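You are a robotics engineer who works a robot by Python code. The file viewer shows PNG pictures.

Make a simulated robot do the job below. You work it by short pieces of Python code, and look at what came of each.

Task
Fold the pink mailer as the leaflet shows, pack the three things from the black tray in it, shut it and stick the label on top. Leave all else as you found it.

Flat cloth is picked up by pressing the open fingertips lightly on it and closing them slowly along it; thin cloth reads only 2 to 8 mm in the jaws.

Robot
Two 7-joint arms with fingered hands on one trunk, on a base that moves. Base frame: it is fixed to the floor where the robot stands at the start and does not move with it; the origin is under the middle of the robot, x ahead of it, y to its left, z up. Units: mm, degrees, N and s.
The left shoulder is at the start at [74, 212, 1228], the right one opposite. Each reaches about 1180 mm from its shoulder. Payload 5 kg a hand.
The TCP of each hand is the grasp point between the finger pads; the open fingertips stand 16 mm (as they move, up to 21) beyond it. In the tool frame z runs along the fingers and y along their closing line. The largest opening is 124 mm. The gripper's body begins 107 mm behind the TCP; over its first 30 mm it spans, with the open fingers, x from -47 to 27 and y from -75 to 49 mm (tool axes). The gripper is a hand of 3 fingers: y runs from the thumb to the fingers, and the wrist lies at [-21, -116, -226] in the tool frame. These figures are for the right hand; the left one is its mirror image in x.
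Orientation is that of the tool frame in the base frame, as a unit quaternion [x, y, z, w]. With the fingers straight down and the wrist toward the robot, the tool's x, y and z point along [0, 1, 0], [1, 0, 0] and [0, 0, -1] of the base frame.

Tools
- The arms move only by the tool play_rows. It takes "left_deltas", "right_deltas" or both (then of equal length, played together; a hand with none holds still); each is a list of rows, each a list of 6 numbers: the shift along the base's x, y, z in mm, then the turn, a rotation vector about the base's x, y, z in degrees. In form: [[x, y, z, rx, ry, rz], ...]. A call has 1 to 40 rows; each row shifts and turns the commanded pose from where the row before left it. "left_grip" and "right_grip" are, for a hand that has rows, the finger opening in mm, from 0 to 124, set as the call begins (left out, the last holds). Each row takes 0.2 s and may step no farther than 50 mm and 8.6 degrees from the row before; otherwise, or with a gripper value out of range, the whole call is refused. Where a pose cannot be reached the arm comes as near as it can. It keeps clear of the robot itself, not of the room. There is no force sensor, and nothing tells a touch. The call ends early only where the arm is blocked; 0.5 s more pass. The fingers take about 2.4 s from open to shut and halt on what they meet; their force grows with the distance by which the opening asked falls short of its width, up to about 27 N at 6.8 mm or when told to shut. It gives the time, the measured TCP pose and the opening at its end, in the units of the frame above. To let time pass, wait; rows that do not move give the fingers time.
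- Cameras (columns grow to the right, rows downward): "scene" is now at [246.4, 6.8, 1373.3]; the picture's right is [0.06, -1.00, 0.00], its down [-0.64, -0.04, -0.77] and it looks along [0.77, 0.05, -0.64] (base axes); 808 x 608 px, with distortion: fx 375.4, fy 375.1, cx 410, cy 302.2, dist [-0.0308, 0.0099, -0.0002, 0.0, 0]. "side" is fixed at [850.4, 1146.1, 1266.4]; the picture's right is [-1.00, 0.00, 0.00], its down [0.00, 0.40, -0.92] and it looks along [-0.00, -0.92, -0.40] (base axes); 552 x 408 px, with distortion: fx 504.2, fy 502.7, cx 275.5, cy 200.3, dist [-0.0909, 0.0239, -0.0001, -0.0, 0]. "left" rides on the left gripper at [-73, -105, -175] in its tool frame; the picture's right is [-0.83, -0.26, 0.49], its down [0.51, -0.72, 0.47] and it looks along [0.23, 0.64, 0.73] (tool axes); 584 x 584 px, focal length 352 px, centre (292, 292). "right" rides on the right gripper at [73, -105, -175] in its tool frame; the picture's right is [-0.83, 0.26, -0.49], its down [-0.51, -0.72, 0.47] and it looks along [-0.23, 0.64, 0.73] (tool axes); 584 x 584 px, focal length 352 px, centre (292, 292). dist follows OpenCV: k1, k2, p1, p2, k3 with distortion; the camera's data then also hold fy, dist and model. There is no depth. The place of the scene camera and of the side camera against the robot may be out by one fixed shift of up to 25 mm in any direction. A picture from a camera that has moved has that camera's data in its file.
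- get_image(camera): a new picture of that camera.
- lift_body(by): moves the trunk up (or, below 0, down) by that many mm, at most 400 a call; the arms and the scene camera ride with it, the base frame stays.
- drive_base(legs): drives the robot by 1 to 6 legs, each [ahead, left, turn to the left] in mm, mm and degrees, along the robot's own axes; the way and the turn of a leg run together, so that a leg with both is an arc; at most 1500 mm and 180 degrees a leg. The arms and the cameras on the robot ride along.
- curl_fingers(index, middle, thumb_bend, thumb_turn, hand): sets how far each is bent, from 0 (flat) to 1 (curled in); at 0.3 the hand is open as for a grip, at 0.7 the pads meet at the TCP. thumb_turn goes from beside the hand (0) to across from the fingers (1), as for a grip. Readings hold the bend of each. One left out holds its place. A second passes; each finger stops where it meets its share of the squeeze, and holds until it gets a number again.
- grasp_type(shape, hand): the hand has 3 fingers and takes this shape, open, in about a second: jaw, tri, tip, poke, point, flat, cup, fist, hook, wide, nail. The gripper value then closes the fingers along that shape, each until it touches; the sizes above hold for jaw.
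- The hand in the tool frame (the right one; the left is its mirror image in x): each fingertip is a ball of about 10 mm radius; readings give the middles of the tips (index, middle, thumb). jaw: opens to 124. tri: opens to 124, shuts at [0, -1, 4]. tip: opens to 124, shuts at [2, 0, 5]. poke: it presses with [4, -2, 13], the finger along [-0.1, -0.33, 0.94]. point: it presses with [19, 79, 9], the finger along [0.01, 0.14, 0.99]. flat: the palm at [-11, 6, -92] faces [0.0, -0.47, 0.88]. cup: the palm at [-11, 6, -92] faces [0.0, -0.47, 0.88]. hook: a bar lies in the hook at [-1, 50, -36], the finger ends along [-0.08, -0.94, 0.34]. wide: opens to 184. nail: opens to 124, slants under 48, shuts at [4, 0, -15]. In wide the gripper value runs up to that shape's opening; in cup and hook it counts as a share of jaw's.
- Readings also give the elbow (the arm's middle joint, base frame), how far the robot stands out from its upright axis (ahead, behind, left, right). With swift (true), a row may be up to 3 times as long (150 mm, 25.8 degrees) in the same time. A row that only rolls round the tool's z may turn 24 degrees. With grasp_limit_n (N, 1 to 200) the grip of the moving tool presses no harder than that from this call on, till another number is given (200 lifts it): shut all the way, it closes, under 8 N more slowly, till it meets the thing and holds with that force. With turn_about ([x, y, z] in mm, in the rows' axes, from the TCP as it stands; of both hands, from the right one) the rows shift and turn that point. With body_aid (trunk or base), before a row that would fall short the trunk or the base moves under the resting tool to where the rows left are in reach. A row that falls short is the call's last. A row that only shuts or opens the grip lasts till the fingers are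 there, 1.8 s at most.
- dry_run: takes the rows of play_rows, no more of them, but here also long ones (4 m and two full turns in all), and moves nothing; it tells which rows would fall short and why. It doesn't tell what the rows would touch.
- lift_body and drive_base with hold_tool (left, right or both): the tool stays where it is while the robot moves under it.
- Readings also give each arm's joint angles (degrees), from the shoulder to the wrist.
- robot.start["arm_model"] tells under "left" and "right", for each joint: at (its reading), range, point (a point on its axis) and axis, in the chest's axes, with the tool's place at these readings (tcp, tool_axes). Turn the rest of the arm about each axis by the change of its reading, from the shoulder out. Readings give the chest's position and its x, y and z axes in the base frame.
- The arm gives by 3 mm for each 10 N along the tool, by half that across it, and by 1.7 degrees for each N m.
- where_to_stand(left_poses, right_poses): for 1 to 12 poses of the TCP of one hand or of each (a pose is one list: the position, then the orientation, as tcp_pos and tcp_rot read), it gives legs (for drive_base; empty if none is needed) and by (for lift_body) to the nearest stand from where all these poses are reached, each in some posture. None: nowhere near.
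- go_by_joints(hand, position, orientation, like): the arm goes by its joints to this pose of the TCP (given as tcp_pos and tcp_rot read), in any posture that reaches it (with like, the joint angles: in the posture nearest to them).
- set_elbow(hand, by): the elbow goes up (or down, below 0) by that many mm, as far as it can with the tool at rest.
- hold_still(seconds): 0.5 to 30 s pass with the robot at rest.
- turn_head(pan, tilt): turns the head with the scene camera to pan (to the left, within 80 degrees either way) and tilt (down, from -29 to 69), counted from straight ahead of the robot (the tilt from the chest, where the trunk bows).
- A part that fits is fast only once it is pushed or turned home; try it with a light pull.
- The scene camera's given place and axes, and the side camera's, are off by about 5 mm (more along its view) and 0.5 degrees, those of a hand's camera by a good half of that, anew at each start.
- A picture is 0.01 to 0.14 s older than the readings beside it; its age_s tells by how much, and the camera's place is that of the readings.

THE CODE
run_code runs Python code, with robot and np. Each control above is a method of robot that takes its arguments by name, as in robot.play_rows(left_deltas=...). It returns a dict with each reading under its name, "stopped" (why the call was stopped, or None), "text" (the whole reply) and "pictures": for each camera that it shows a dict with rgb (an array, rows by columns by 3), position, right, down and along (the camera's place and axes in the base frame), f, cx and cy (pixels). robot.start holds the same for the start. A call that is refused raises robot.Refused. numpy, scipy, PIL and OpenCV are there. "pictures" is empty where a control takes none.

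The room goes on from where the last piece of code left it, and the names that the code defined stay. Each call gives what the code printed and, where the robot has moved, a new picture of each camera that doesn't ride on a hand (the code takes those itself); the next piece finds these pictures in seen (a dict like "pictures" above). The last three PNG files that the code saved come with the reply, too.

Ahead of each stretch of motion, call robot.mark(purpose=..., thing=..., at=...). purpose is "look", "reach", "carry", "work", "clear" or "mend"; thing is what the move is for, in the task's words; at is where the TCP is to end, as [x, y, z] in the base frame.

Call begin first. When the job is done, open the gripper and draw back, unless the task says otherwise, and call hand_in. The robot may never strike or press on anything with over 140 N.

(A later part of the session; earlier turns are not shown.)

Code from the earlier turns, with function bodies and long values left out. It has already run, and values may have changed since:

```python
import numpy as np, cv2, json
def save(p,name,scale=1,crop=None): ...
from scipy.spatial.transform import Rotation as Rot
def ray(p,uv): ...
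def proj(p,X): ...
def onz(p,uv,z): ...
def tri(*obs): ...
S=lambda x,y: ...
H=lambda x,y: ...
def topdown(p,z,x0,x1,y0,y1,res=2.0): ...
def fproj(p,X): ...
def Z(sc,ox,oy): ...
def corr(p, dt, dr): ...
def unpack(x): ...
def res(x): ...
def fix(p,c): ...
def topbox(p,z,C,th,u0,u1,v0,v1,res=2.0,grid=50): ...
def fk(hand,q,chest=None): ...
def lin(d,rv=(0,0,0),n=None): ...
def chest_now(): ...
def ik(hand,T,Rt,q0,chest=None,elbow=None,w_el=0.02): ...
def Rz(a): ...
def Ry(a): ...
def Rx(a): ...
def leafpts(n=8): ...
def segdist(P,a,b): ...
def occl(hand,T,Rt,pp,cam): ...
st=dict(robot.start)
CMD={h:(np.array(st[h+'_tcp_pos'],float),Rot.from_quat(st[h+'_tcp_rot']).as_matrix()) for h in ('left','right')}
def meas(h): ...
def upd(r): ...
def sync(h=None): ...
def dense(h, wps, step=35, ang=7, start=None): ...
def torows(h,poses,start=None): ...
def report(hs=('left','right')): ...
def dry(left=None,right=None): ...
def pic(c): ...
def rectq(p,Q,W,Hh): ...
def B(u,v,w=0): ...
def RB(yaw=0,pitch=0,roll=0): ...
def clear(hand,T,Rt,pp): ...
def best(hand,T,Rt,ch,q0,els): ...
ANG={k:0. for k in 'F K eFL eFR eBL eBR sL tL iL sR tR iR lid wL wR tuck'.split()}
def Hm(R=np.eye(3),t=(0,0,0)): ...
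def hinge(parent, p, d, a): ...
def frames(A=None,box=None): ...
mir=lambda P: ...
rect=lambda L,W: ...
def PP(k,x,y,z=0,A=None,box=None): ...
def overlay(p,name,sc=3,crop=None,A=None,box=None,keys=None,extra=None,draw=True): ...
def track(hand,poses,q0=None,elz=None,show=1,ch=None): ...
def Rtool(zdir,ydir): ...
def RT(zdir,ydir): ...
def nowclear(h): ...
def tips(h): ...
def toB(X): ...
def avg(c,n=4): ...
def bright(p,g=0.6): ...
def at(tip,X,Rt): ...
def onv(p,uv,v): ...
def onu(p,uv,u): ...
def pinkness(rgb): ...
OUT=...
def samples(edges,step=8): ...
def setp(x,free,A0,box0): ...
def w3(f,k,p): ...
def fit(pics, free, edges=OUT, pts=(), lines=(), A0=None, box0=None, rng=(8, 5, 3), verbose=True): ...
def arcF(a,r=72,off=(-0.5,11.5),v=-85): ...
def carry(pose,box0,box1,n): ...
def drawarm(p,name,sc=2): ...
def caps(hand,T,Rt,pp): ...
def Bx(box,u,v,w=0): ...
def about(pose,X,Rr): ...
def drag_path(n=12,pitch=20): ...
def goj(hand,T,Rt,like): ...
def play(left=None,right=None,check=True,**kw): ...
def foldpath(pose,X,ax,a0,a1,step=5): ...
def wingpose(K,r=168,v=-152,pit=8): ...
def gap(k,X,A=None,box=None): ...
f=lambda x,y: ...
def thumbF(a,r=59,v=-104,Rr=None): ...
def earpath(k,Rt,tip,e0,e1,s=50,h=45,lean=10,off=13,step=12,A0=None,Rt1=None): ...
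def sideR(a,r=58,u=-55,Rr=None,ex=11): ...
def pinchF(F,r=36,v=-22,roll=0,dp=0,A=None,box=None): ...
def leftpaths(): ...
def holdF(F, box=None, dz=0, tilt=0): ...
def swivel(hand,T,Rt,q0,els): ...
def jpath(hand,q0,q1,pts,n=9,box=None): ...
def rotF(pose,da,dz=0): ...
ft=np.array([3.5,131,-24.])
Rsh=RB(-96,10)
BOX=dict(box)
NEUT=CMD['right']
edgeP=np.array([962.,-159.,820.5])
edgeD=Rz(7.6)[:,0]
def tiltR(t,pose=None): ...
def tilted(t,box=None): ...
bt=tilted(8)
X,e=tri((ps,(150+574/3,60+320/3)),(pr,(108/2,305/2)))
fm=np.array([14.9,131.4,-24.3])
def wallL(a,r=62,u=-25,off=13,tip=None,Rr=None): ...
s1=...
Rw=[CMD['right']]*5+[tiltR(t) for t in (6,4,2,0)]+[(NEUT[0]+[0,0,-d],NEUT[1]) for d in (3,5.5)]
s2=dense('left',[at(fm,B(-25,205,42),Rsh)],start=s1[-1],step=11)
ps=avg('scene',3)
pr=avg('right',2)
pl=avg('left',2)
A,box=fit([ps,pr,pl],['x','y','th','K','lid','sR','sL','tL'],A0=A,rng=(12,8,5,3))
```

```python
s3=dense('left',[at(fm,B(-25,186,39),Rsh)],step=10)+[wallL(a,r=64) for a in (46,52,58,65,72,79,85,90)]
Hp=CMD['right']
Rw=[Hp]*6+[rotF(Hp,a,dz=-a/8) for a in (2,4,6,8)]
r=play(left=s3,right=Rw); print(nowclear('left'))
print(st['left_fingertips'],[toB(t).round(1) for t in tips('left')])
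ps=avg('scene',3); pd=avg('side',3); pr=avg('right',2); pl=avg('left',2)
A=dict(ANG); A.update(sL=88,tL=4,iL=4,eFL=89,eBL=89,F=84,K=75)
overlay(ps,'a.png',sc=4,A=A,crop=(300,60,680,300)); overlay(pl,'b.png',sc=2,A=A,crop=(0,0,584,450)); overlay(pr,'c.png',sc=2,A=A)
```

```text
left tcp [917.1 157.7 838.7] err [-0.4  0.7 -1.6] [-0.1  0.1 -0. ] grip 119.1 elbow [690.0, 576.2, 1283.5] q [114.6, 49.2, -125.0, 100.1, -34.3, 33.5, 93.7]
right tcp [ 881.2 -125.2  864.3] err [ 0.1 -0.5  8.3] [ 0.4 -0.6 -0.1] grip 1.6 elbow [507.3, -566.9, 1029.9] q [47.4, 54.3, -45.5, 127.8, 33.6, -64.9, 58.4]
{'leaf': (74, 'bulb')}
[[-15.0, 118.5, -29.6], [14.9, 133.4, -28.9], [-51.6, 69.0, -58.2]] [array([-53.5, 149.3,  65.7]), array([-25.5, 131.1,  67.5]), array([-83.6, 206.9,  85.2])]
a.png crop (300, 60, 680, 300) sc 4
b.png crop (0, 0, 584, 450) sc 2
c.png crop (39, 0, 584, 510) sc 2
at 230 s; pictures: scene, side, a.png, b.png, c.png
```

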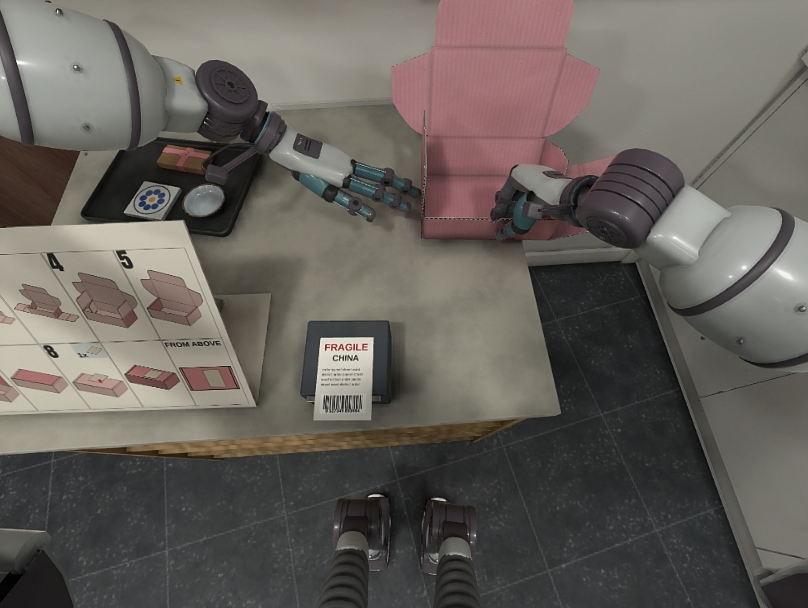

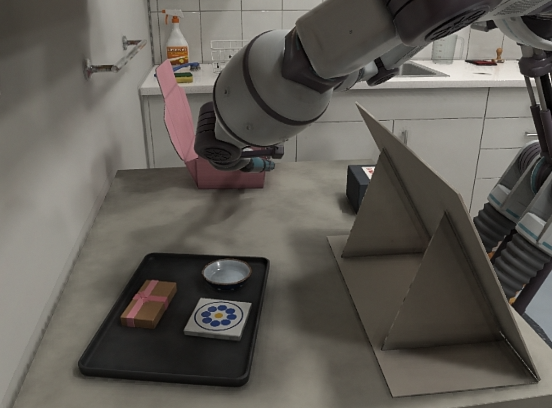

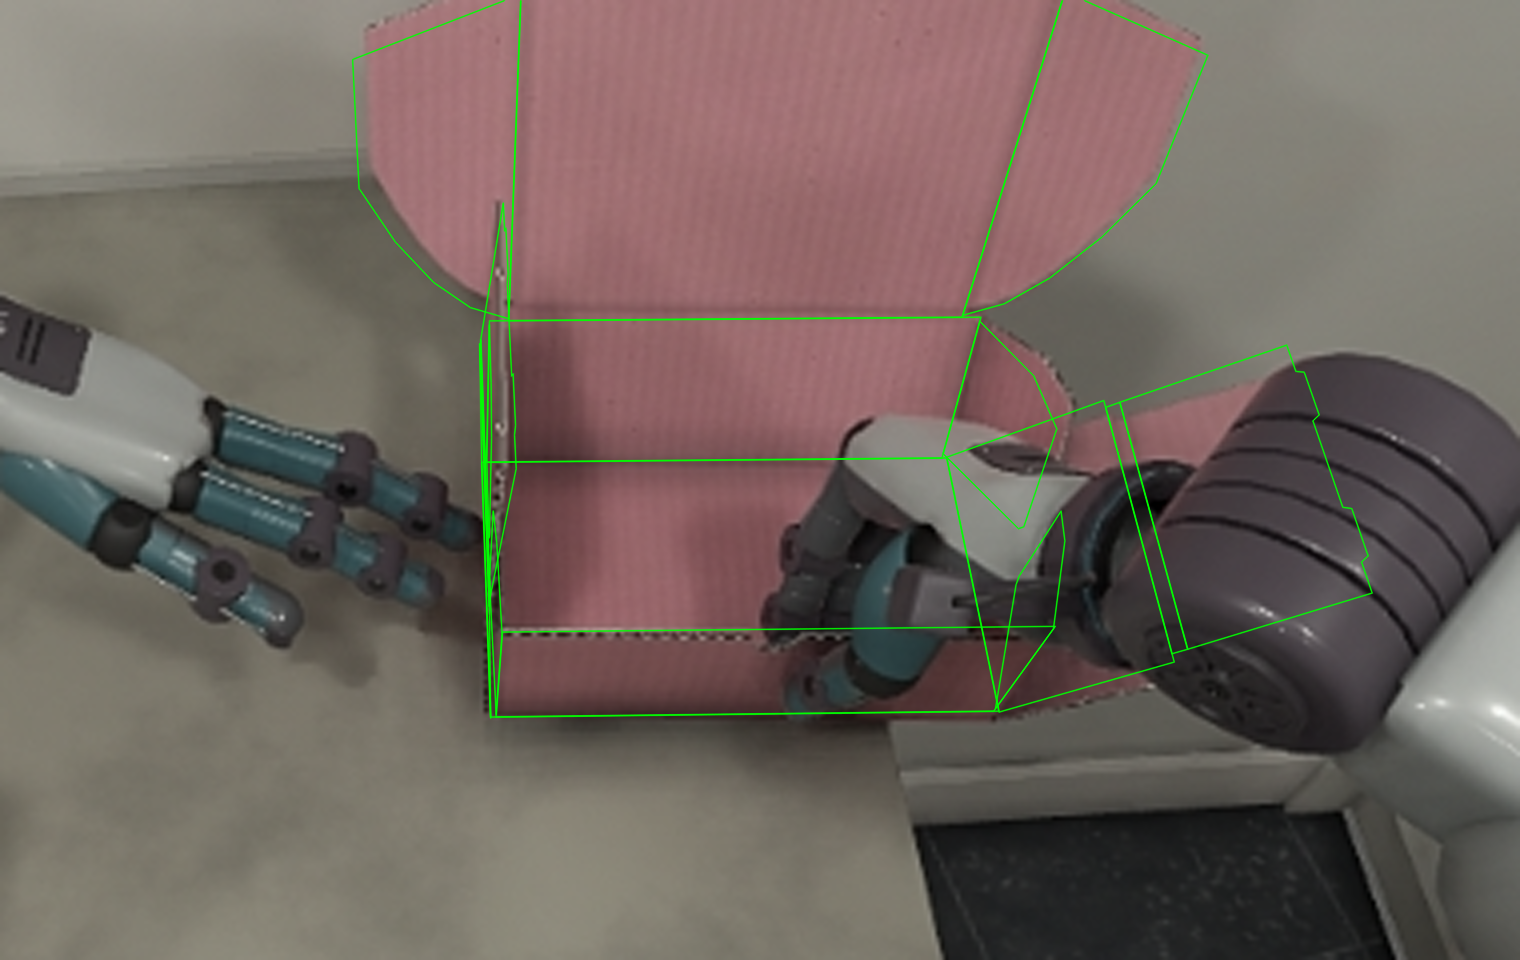

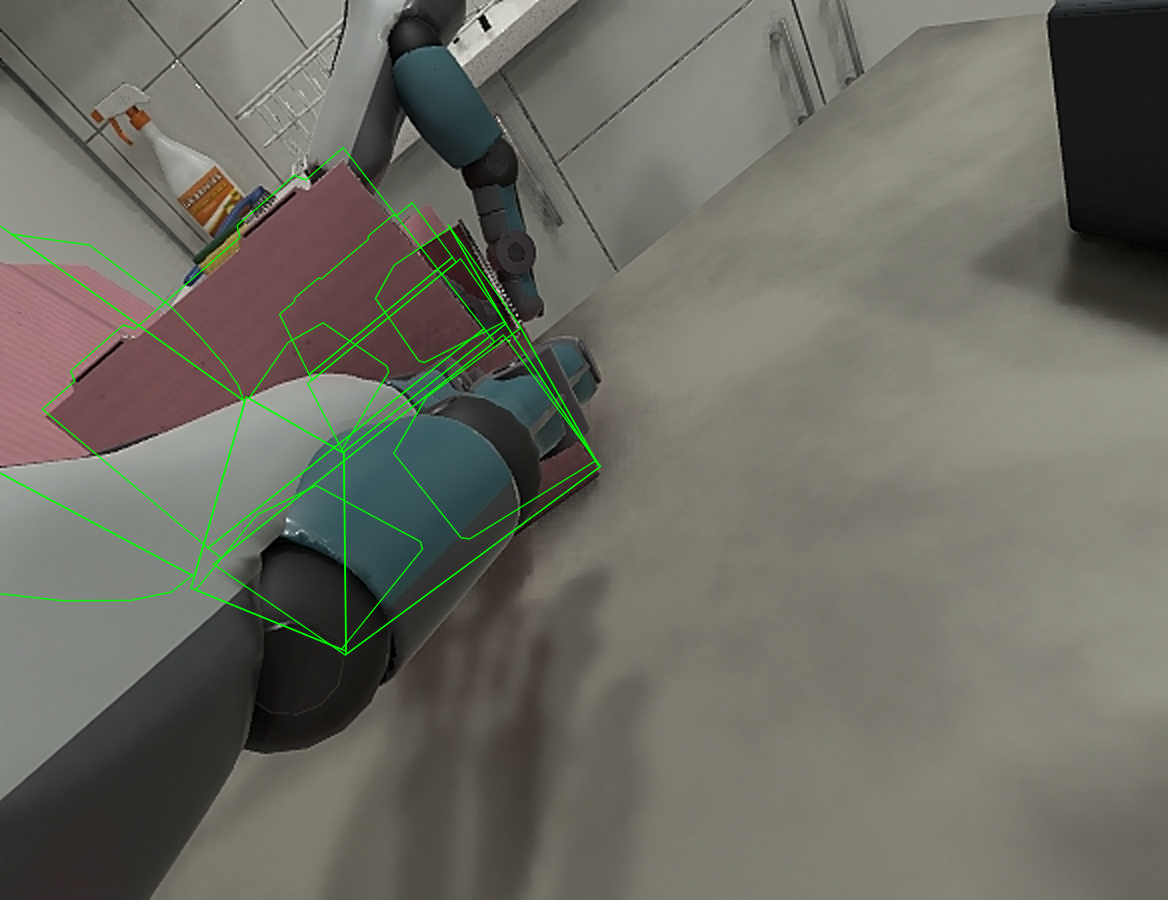

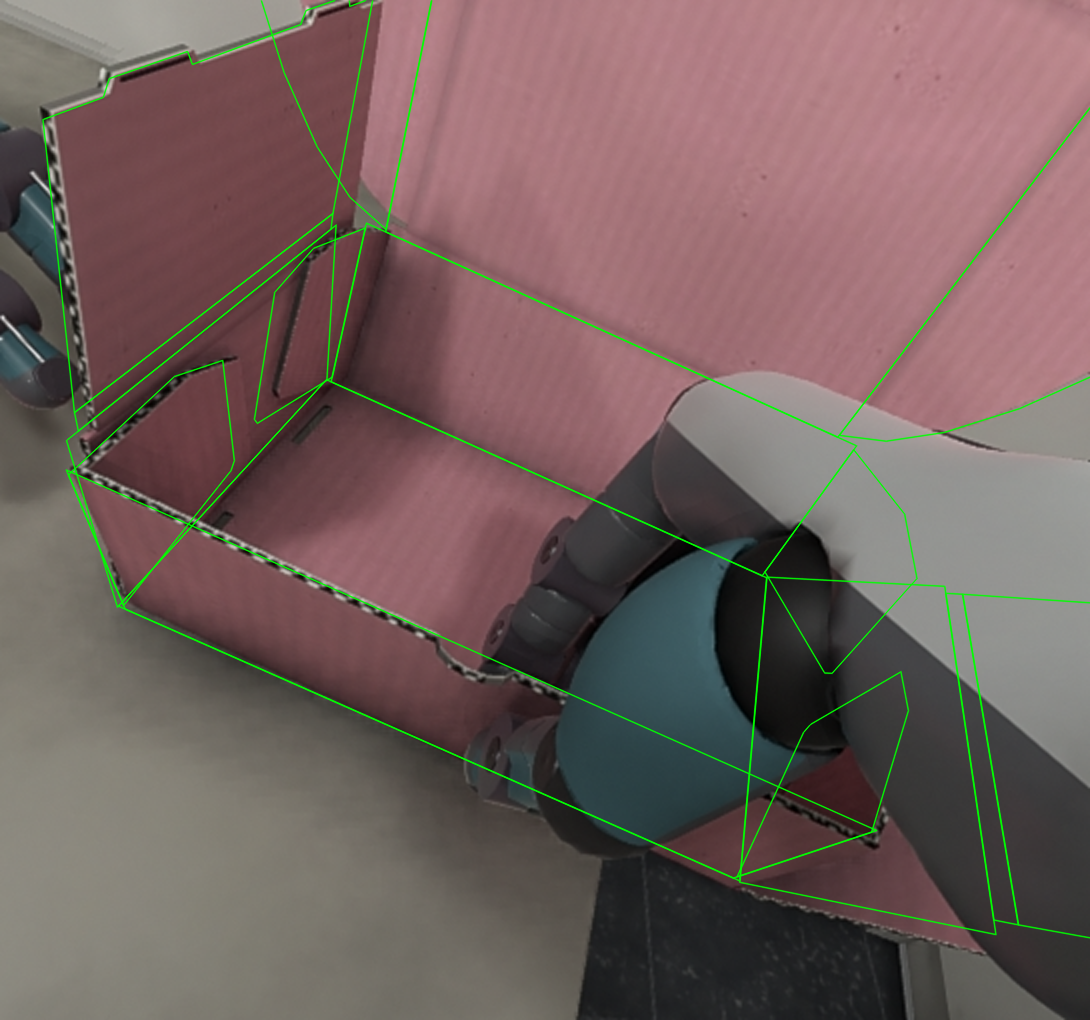

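```python
A=dict(ANG); A.update(sL=90,tL=3,iL=3,eFL=89,eBL=89,F=84,K=66,lid=6,sR=23)
E2={k:v for k,v in OUT.items() if k in('iR','tuck','wL','wR')}
A,box=fit([ps,pd,pr,pl],['K','lid','sR'],A0=A,edges=E2,rng=(12,8,5,3))
m1=overlay(pr,'a.png',sc=5,A=A,crop=(60,80,300,330),draw=False); overlay(pr,'b.png',sc=5,A=A,crop=(60,80,300,330))
overlay(pd,'c.png',sc=7,A=A,crop=(140,50,290,200))
```

```text
pose [961.3 -98.1 823. ] 4.11 {'K': 65.5, 'lid': 11.0, 'sR': 22.8} rms 0.65 [38, 53]
a.png crop (60, 80, 300, 330) sc 5
b.png crop (60, 80, 300, 330) sc 5
c.png crop (140, 50, 290, 200) sc 7
at 230 s; pictures: a.png, b.png, c.png
```

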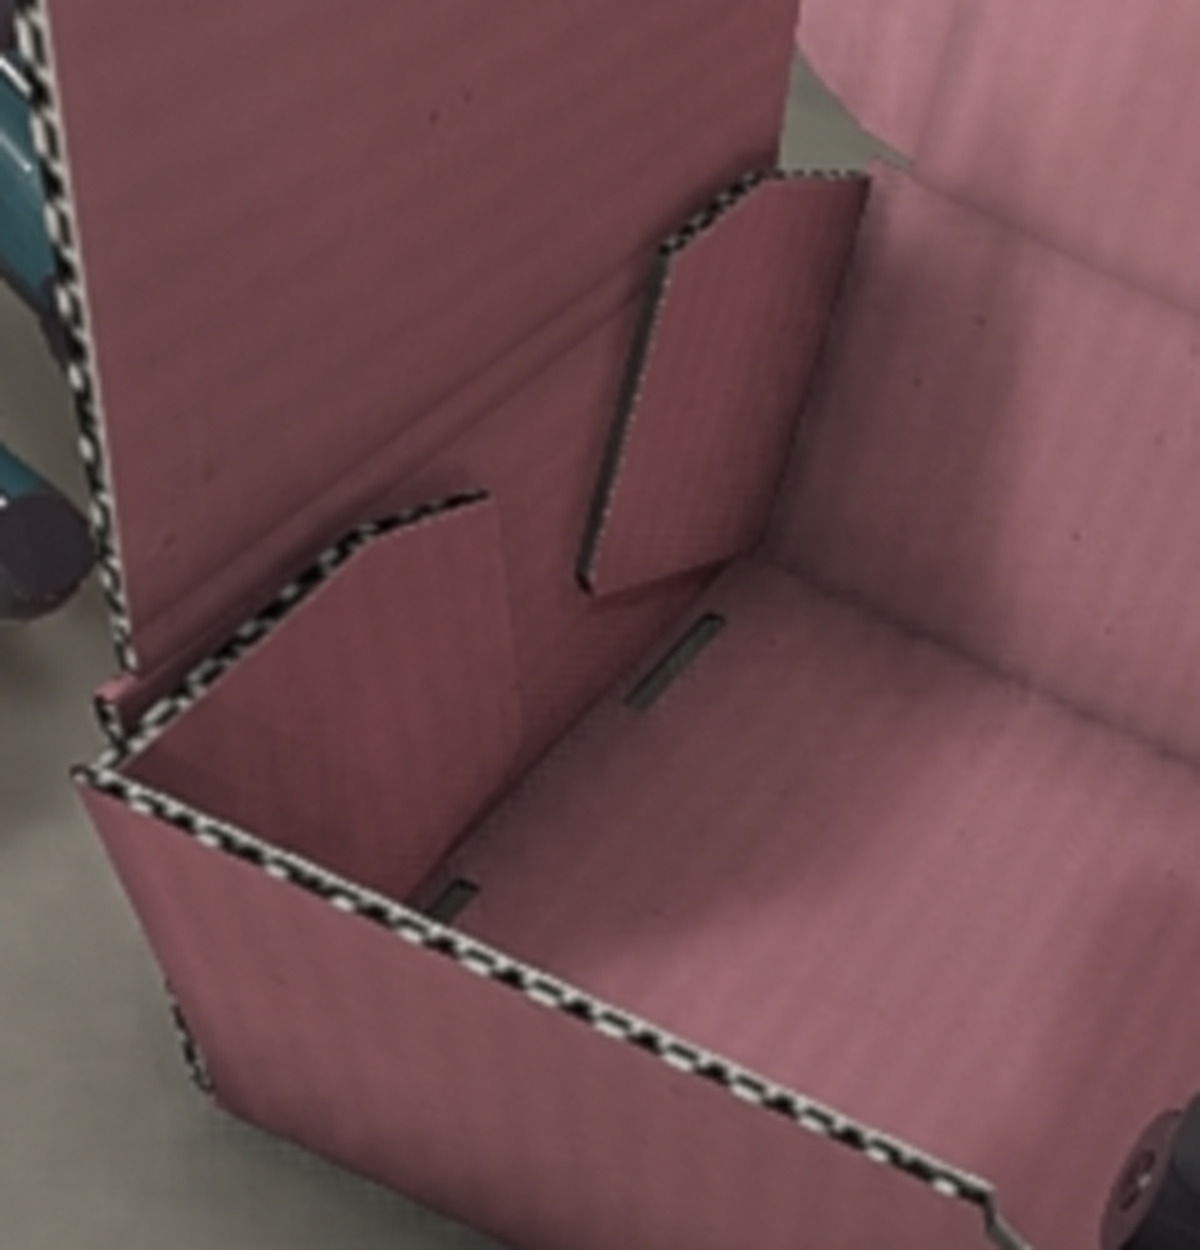

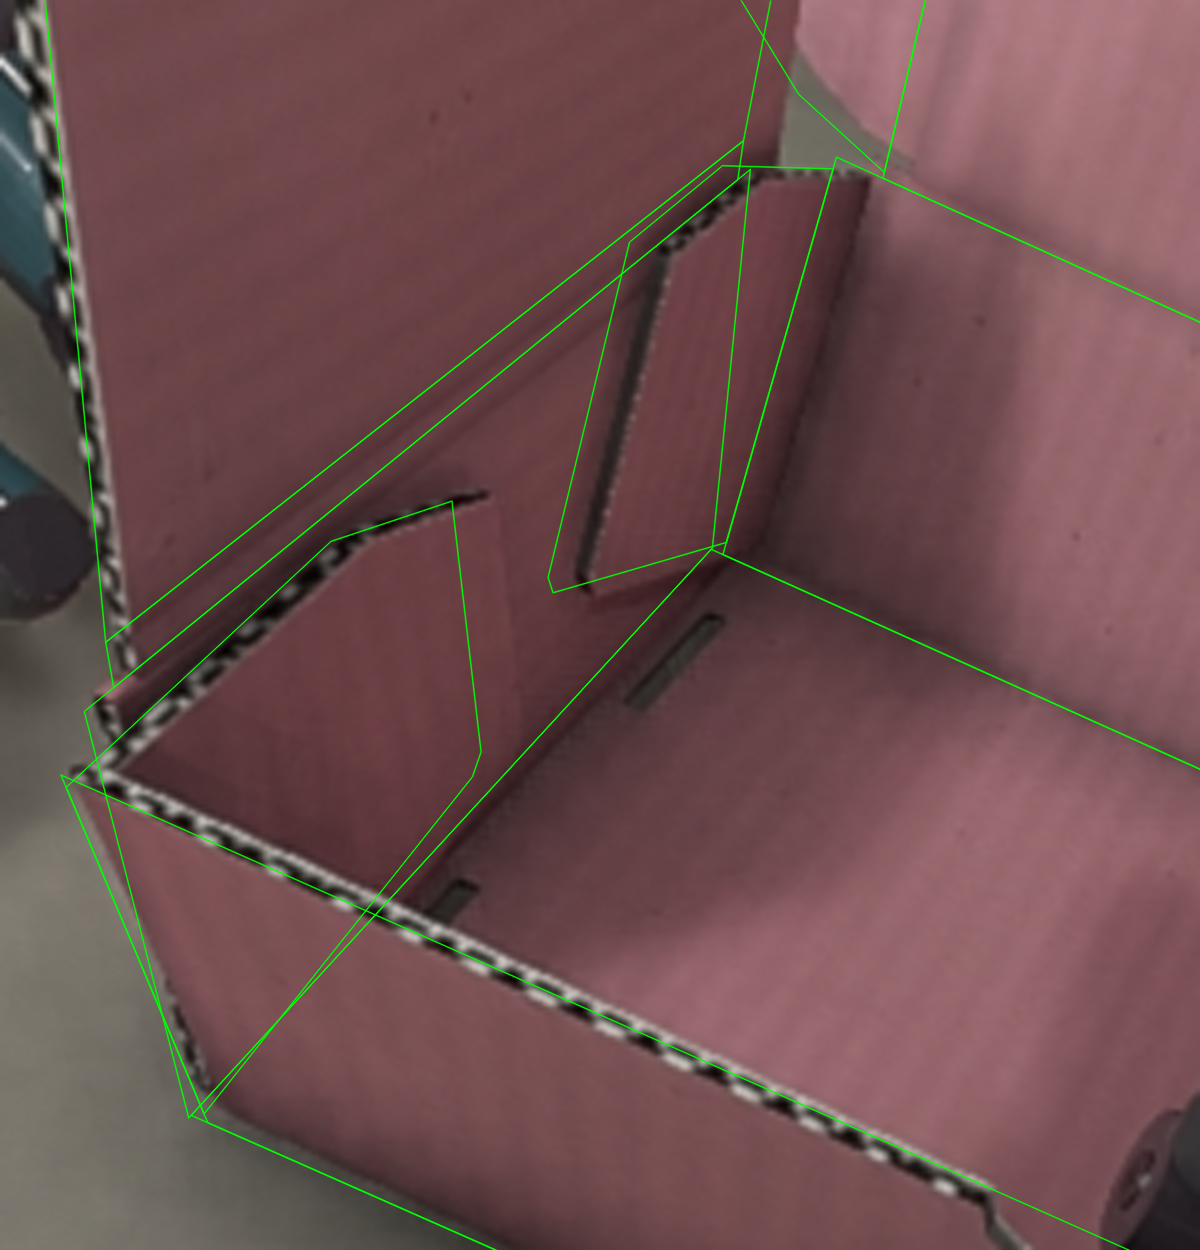

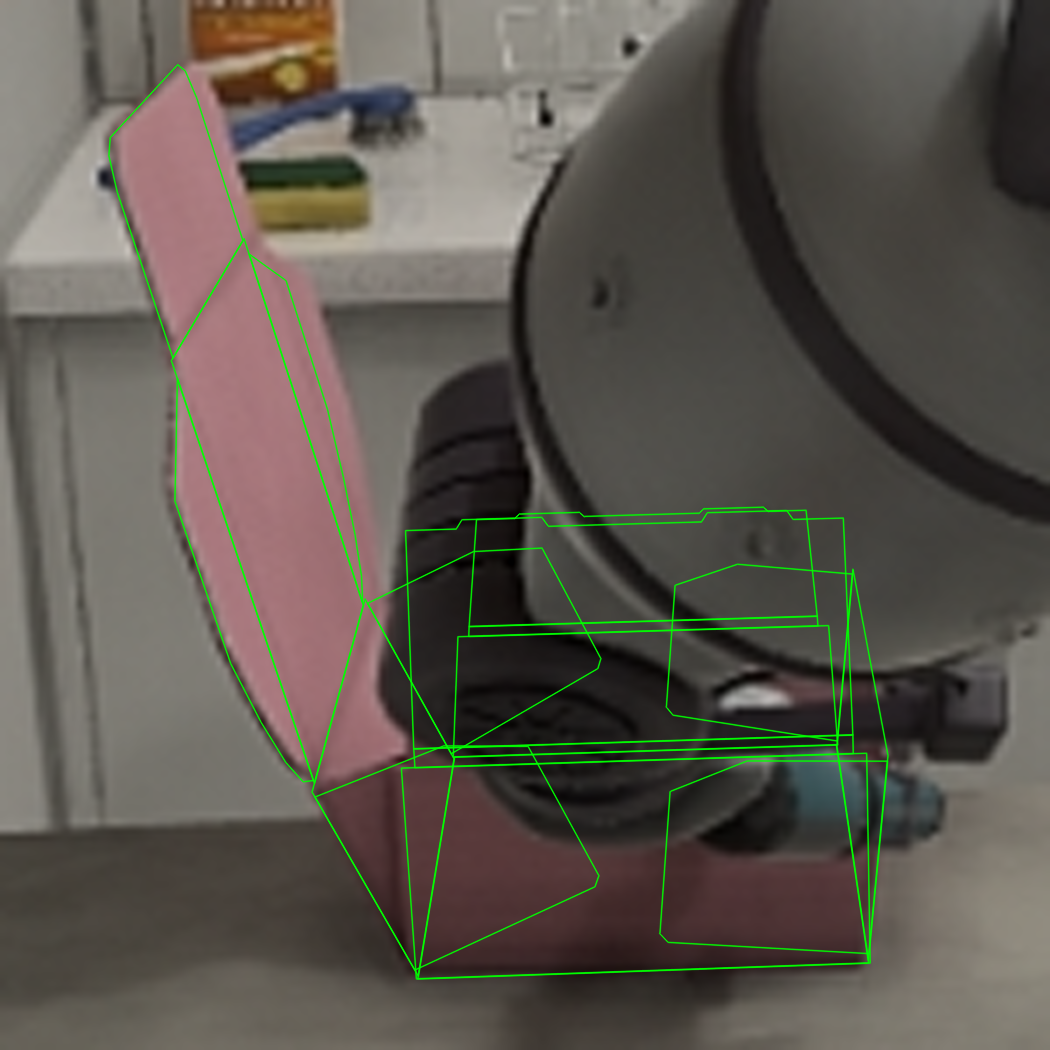

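```python
for uv in ((675,662),(716,618),(633,706),(468,884)):
    X=onz(pr,m1(*uv),823); print(uv,X.round(1),toB(X).round(1))
m2=overlay(ps,'a.png',sc=8,A=A,crop=(400,100,580,250),draw=False)
E3={k:v for k,v in OUT.items() if k in('iR','tuck','wL','wR')}
pts=[(pr,'floor',(40,112),m1(675,662)),(pr,'floor',(-24.5,112),m1(468,884)),(pr,'K',(74.5,116),m1(872,162)),(pr,'F',(74.5,-116),m1(80,770)),(pr,'sL',(76,77.5),m1(98,698))]
print(toB(PP('sL',76,77.5,0,A)))
A,box=fit([ps,pd,pr,pl],['x','y','th','K','lid','sR','F','sL'],A0=A,edges=E3,pts=pts,rng=(8,5,3))
overlay(ps,'b.png',sc=8,A=A,box=box,crop=(400,100,580,250)); overlay(pr,'c.png',sc=2,A=A,box=box)
```

```text
(675, 662) [997.5  13.7 823. ] [ 44.1 108.8   0. ]
(716, 618) [1012.8   14.4  823. ] [ 59.4 108.5   0. ]
(633, 706) [982.9  13.1 823. ] [ 29.5 109.3   0. ]
(468, 884) [932.2  10.6 823. ] [-21.3 110.5   0. ]
a.png crop (400, 100, 580, 250) sc 8
[-77.5 118.5  76. ]
pose [962.3 -98.5 823. ] 2.5 {'K': 69.7, 'lid': 6.1, 'sR': 26.4, 'F': 80.9, 'sL': 90.1} rms 0.33 [54, 62, 2, 16]
b.png crop (400, 100, 580, 250) sc 8
c.png crop (48, 0, 584, 527) sc 2
at 230 s; pictures: a.png, b.png, c.png
```

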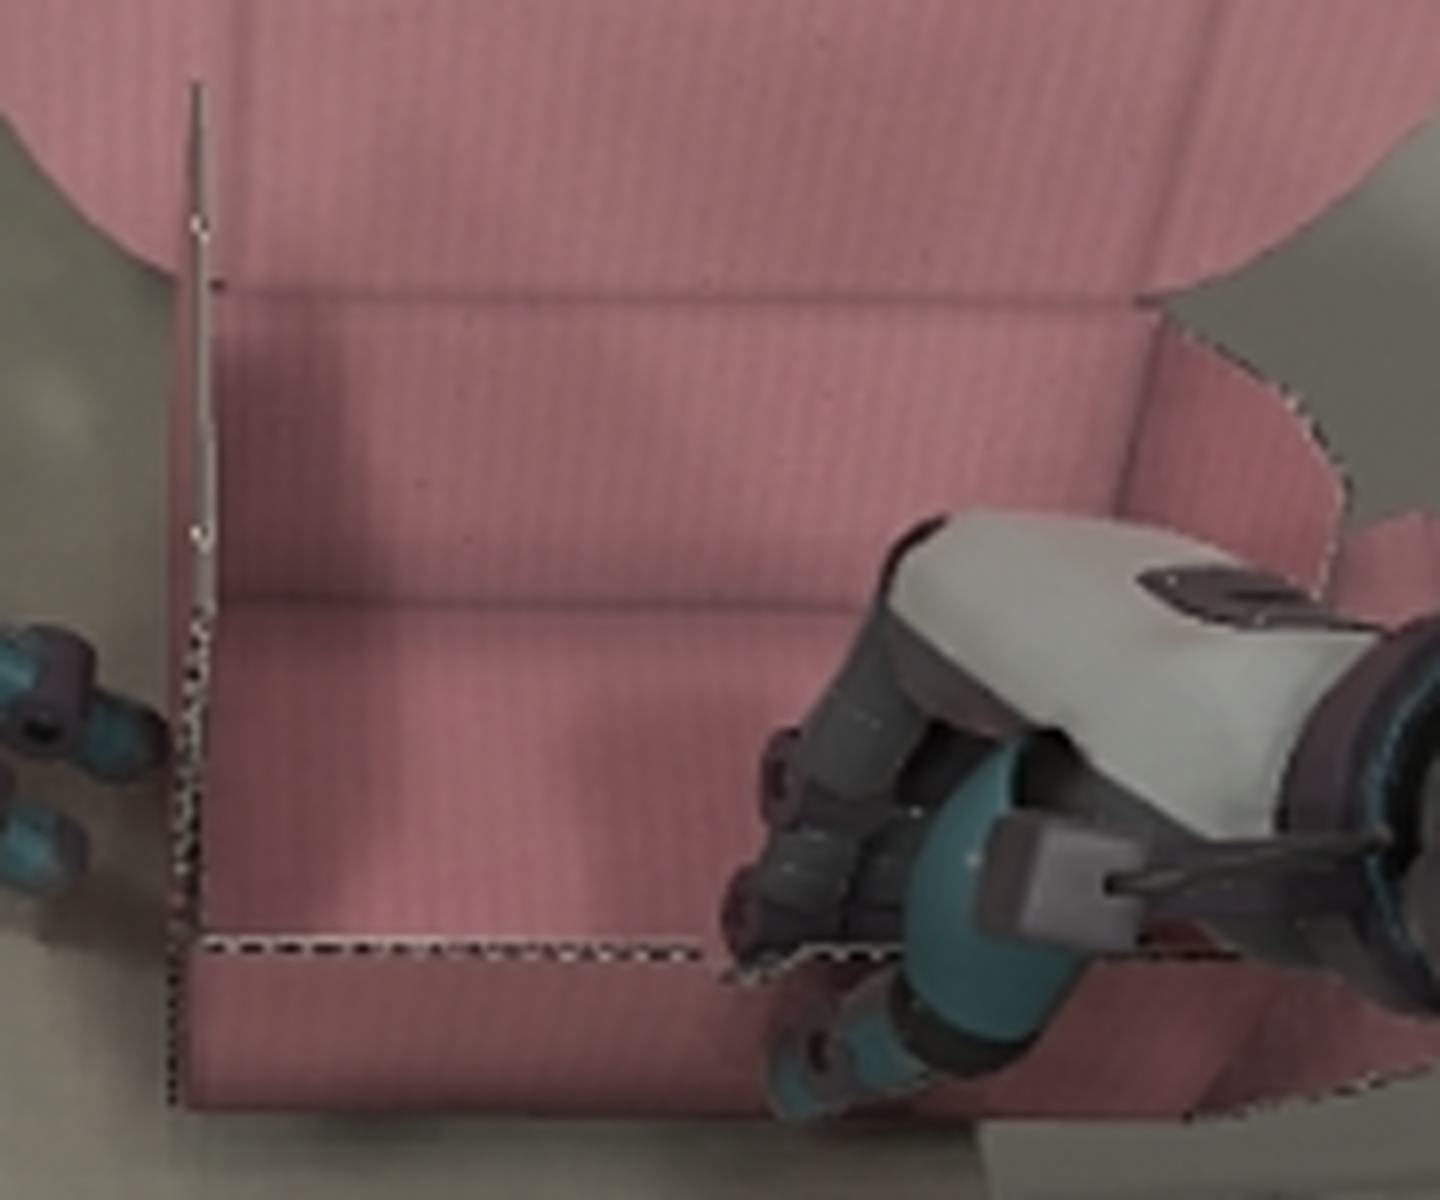

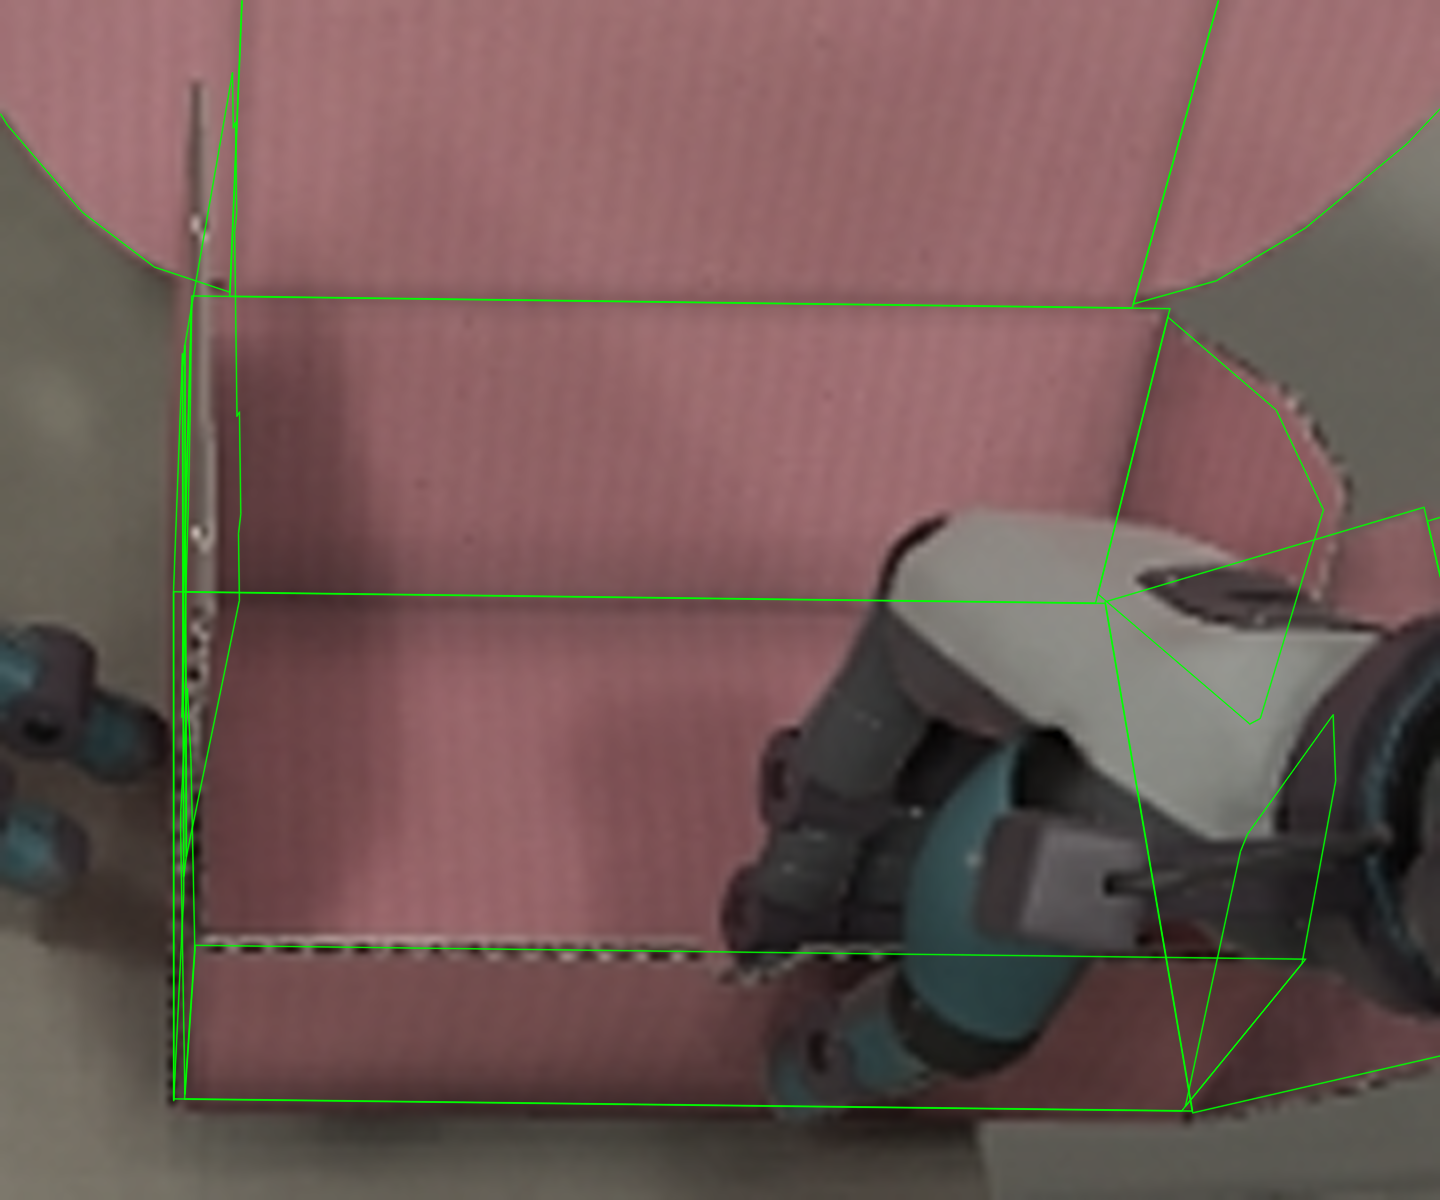

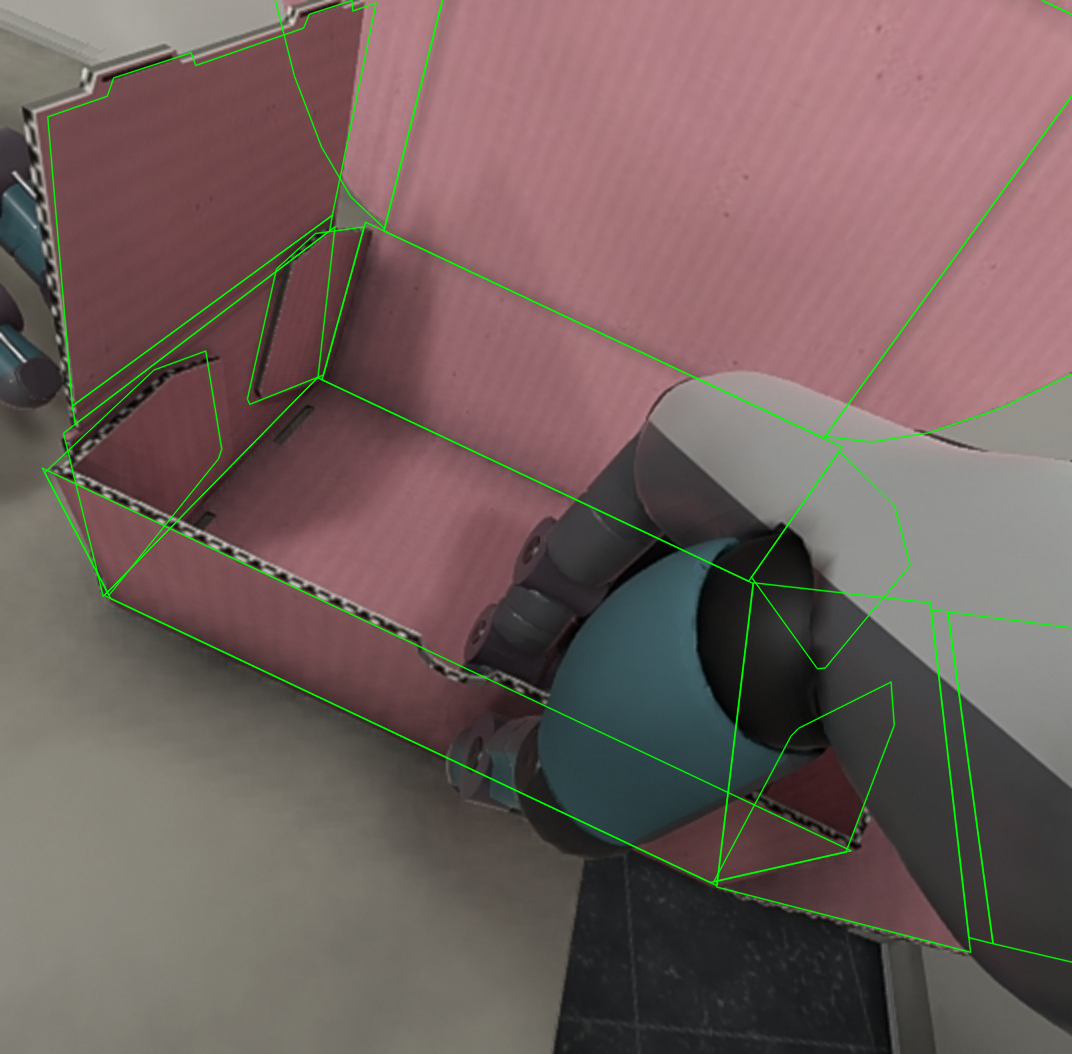

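```python
BOX=dict(box); BOX['th']=2.6; ANG.update(A); ANG.update(F=83,tL=0,iL=0)
yT=-15.6; yF=61.4; zT=4.0; OFF=11.4
def chain(s,T):
    s_=np.radians(s); t_=np.radians(s+T/2); p_=np.radians(s+T)
    H0=np.array([118.5,-1.0]); H1=H0+76*np.array([np.cos(s_),np.sin(s_)]); H2=H1+6.5*np.array([np.cos(t_),np.sin(t_)])
    return H0,H1,H2,np.array([np.cos(p_),np.sin(p_)]),np.array([np.sin(p_),-np.cos(p_)])
def fing(s,T,rho):
    H0,H1,H2,d,n=chain(s,T); return H2+rho*d+OFF*n
def thumb(s,r):
    s_=np.radians(s); return np.array([118.5,-1.0])+r*np.array([np.cos(s_),np.sin(s_)])+OFF*np.array([np.sin(s_),-np.cos(s_)])
def both(s,T,rho,D):
    f_=fing(s,T,rho); rs=np.arange(5,90,.1); dd=np.array([np.linalg.norm(f_-thumb(s,r)) for r in rs]); i=np.where(dd<=D)[0]
    r=rs[i[0]] if len(i) else rs[dd.argmin()]; t=thumb(s,r); return f_,t,r,np.degrees(np.arctan2(f_[1]-t[1],t[0]-f_[0]))
def fpose(f_,pitch,sg=1,u=-4,y=None):
    return at((0,yF if y is None else y,4.5),B(u,sg*f_[0],f_[1]),RB(-90*sg,pitch))
D=yF-yT
ph1=[(fing(41,5,68)+[6,-8],40),(fing(43,8,66),41),(fing(50,20,62),43),(fing(55,33,60),45),(fing(58,47,58),47),(fing(60,62,56),49)]
ph2=[]
for s,T,rho in ((62,78,55),(69,82,55),(76,86,55),(83,92,55),(87,102,55),(88,116,55)):
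    f_,t,r_,p=both(s,T,rho,D); ph2.append((f_,p)); print(s,T,f_.round(0),t.round(0),round(r_),round(p,1))
print([(f_.round(0).tolist(),p) for f_,p in ph1])
chg=fpose((298,78),26)
wd=dense('left',[at(fm,B(-22,160,54),Rsh),at(fm,B(-20,200,45),Rsh),at(fm,B(-10,262,72),RB(-92,14)),chg],step=30)
print([toB(p+Rr@fm).round(0).tolist() for p,Rr in wd])
P1=dense('left',[fpose(f_,p) for f_,p in ph1],start=chg,step=24)
P2=dense('left',[fpose(f_,p) for f_,p in ph2],start=P1[-1],step=14,ang=5)
o=track('left',wd+P1+P2+[(B(-4,115.3,26),RB(-90,12)),(B(-4,115.3,26),RB(-90,0))],show=2)
print([int(toB(x[2][5])[2]) for x in o])
```

```text
62 78 [118. 117.] [159.  52.] 66 57.6
69 82 [101. 113.] [152.  55.] 65 48.1
76 86 [ 85. 106.] [145.  58.] 64 38.8
83 92 [70. 96.] [137.  58.] 61 28.9
87 102 [62. 82.] [133.  53.] 54 22.4
88 116 [61. 67.] [131.  35.] 37 24.0
[([242.0, 86.0], 40), ([229.0, 100.0], 41), ([203.0, 117.0], 43), ([178.0, 127.0], 45), ([156.0, 129.0], 47), ([136.0, 125.0], 49)]
[[-26.0, 146.0, 59.0], [-22.0, 160.0, 54.0], [-21.0, 180.0, 50.0], [-20.0, 200.0, 45.0], [-17.0, 221.0, 54.0], [-13.0, 241.0, 63.0], [-10.0, 262.0, 72.0], [1.0, 254.0, 104.0], [11.0, 248.0, 135.0]]
0 [921. 172. 835.] [ 114.   50. -125.   99.  -33.   35.   92.] 0.0 [ 683.  580. 1281.] {'leaf': (74, 'bulb')}
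2 [924. 206. 826.] [ 114.   52. -126.   97.  -31.   37.   87.] 0.0 [ 670.  591. 1278.] {'leaf': (70, 'bulb')}
4 [924. 245. 827.] [ 114.   55. -126.   95.  -28.   40.   83.] 0.0 [ 649.  609. 1278.] {'leaf': (63, 'bulb')}
6 [924. 284. 840.] [ 114.   59. -126.   94.  -24.   44.   78.] 0.0 [ 623.  628. 1280.] {'leaf': (55, 'bulb')}
8 [942. 256. 878.] [ 110.   60. -120.   92.  -11.   48.   71.] 0.0 [ 618.  630. 1263.] {'leaf': (56, 'bulb')}
10 [944. 214. 875.] [ 104.   58. -116.   90.   -1.   50.   62.] 0.0 [ 630.  619. 1233.] {'leaf': (43, 'fore')}
12 [946. 179. 886.] [ 101.   56. -113.   90.    4.   50.   58.] 0.0 [ 638.  611. 1219.] {'leaf': (35, 'fore')}
14 [947. 152. 902.] [ 100.   55. -111.   91.    6.   49.   58.] 0.0 [ 644.  605. 1216.] {'leaf': (37, 'fore')}
16 [948. 125. 910.] [  99.   54. -110.   92.    8.   47.   57.] 0.0 [ 652.  598. 1210.] {'leaf': (37, 'fore')}
18 [950.  81. 904.] [  96.   50. -107.   91.   12.   47.   53.] 0.0 [ 669.  577. 1187.] {'leaf': (26, 'fore')}
20 [951.  64. 895.] [  92.   48. -106.   88.   17.   51.   47.] 0.0 [ 675.  563. 1162.] {'leaf': (5, 'upper')}
22 [951.  51. 892.] [  93.   47. -106.   89.   16.   48.   48.] 0.0 [ 681.  558. 1163.] {'leaf': (7, 'upper')}
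24 [952.  42. 894.] [  98.   47. -109.   93.    8.   39.   57.] 0.0 [ 691.  558. 1192.] {'leaf': (37, 'upper')}
26 [952.  32. 894.] [ 104.   45. -113.   96.   -1.   32.   68.] 0.0 [ 708.  548. 1227.] {'leaf': (74, 'upper')}
28 [953.  24. 889.] [ 110.   42. -119.   98.   -9.   27.   79.] 0.0 [ 727.  530. 1261.] {'leaf': (91, 'bulb')}
30 [953.  21. 877.] [ 111.   41. -120.   97.  -11.   25.   81.] 0.0 [ 736.  520. 1265.] {'leaf': (94, 'bulb')}
32 [953.  17. 849.] [ 118.   33. -129.   97.  -20.   20.   94.] 0.0 [ 767.  473. 1308.] {'leaf': (112, 'bulb')}
33 [953.  17. 849.] [ 126.   25. -138.   98.  -31.   19.  113.] 0.0 [ 791.  410. 1371.] {}
[214, 209, 204, 200, 202, 205, 207, 208, 207, 188, 168, 148, 156, 160, 164, 164, 164, 156, 141, 124, 107, 90, 112, 134, 154, 174, 193, 211, 219, 227, 215, 204, 222, 251]
at 230 s; pictures: none, as the robot has not moved
```

```python
ph1=[(fing(41,5,68)+[6,-8],36),(fing(43,8,66),38),(fing(50,20,62),40),(fing(55,33,60),42),(fing(58,47,58),44),(fing(60,62,56),45),(fing(61,77,55),46)]
ph2=[]
for s,T,rho in ((63,90,55),(70,92,55),(77,94,55),(84,98,55),(87,106,55),(88,116,55)):
    f_,t,r_,p=both(s,T,rho,D); ph2.append((f_,p)); print(s,T,f_.round(0),t.round(0),round(r_),round(p,1))
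robot.mark(purpose='reach',thing="mailer's left inner wall",at=[float(x) for x in fpose(*ph1[0])[0]])
r=play(left=wd); print(nowclear('left'))
r=upd(robot.curl_fingers(hand='left',index=.366,middle=.366,thumb_bend=.67,thumb_turn=1)); print(r['stopped'],st['left_fingertips'],st['left_bend'])
P1=dense('left',[fpose(f_,p) for f_,p in ph1],step=24)
P2=dense('left',[fpose(f_,p) for f_,p in ph2],start=P1[-1],step=14,ang=5)
o=track('left',P1+P2,show=2)
ps=avg('scene',3); pd=avg('side',3); pr=avg('right',2); pl=avg('left',2)
A=dict(ANG); A.update(sL=40,tL=3,iL=3,eFL=80,eBL=72)
A,box=fit([ps,pr,pl],['K','lid','sR','sL','tL'],A0=A,rng=(12,8,5,3))
overlay(ps,'a.png',sc=3,A=A,box=box,crop=(150,60,680,300)); overlay(pl,'b.png',sc=2,A=A,box=box,crop=(0,0,584,450)); overlay(pr,'c.png',sc=2,A=A,box=box)
```

```text
63 90 [107. 108.] [157.  49.] 62 49.8
70 92 [ 93. 104.] [150.  53.] 61 41.9
77 94 [79. 98.] [143.  55.] 60 34.1
84 98 [67. 89.] [136.  55.] 58 26.0
87 106 [61. 78.] [133.  48.] 50 22.4
88 116 [61. 67.] [131.  35.] 37 24.0
left tcp [942.  256.  879.3] err [-0.1 -0.1  1.2] [ 0.1 -0.1 -0.3] grip 119.1 elbow [608.3, 635.6, 1242.3] q [105.2, 61.3, -112.5, 91.8, -17.1, 48.6, 74.7]
{'leaf': (49, 'bulb')}
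None [[-8.9, 73.2, 2.1], [16.7, 86.5, 6.2], [-75.1, 40.6, -45.3]] [0.31, 0.23, 0.85, 0.24]
0 [943. 236. 878.] [ 103.   60. -111.   92.  -13.   48.   72.] 0.0 [ 614.  631. 1234.] {'leaf': (44, 'fore')}
2 [945. 195. 877.] [  99.   58. -108.   91.   -6.   48.   66.] 0.0 [ 626.  619. 1212.] {'leaf': (29, 'fore')}
4 [946. 167. 896.] [  98.   57. -106.   92.   -4.   47.   65.] 0.0 [ 631.  615. 1209.] {'leaf': (31, 'fore')}
6 [947. 140. 908.] [  97.   56. -105.   93.   -2.   46.   65.] 0.0 [ 639.  608. 1204.] {'leaf': (31, 'fore')}
8 [949. 104. 912.] [  95.   53. -103.   94.    1.   44.   63.] 0.0 [ 651.  595. 1191.] {'leaf': (26, 'fore')}
10 [951.  68. 899.] [  93.   50. -102.   92.    4.   43.   59.] 0.0 [ 667.  576. 1172.] {'leaf': (16, 'upper')}
12 [951.  51. 887.] [  90.   48. -101.   90.    8.   45.   55.] 0.0 [ 672.  563. 1151.] {'leaf': (-4, 'upper')}
14 [952.  43. 889.] [  95.   48. -103.   93.    0.   38.   63.] 0.0 [ 683.  562. 1176.] {'leaf': (20, 'upper')}
16 [952.  34. 891.] [ 100.   46. -108.   96.   -8.   32.   73.] 0.0 [ 698.  555. 1205.] {'leaf': (51, 'upper')}
18 [953.  25. 889.] [ 107.   44. -113.   98.  -17.   27.   85.] 0.0 [ 719.  539. 1240.] {'leaf': (85, 'bulb')}
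20 [953.  20. 869.] [ 107.   42. -115.   97.  -18.   26.   86.] 0.0 [ 728.  528. 1237.] {'leaf': (86, 'bulb')}
pose [962.3 -98.5 823. ] 2.6 {'K': 68.6, 'lid': 7.1, 'sR': 26.8, 'sL': 37.4, 'tL': 2.4} rms 0.58 [92, 18, 71]
a.png crop (150, 60, 680, 300) sc 3
b.png crop (0, 0, 584, 450) sc 2
c.png crop (0, 0, 584, 526) sc 2
at 233 s; pictures: scene, side, a.png, b.png, c.png
```

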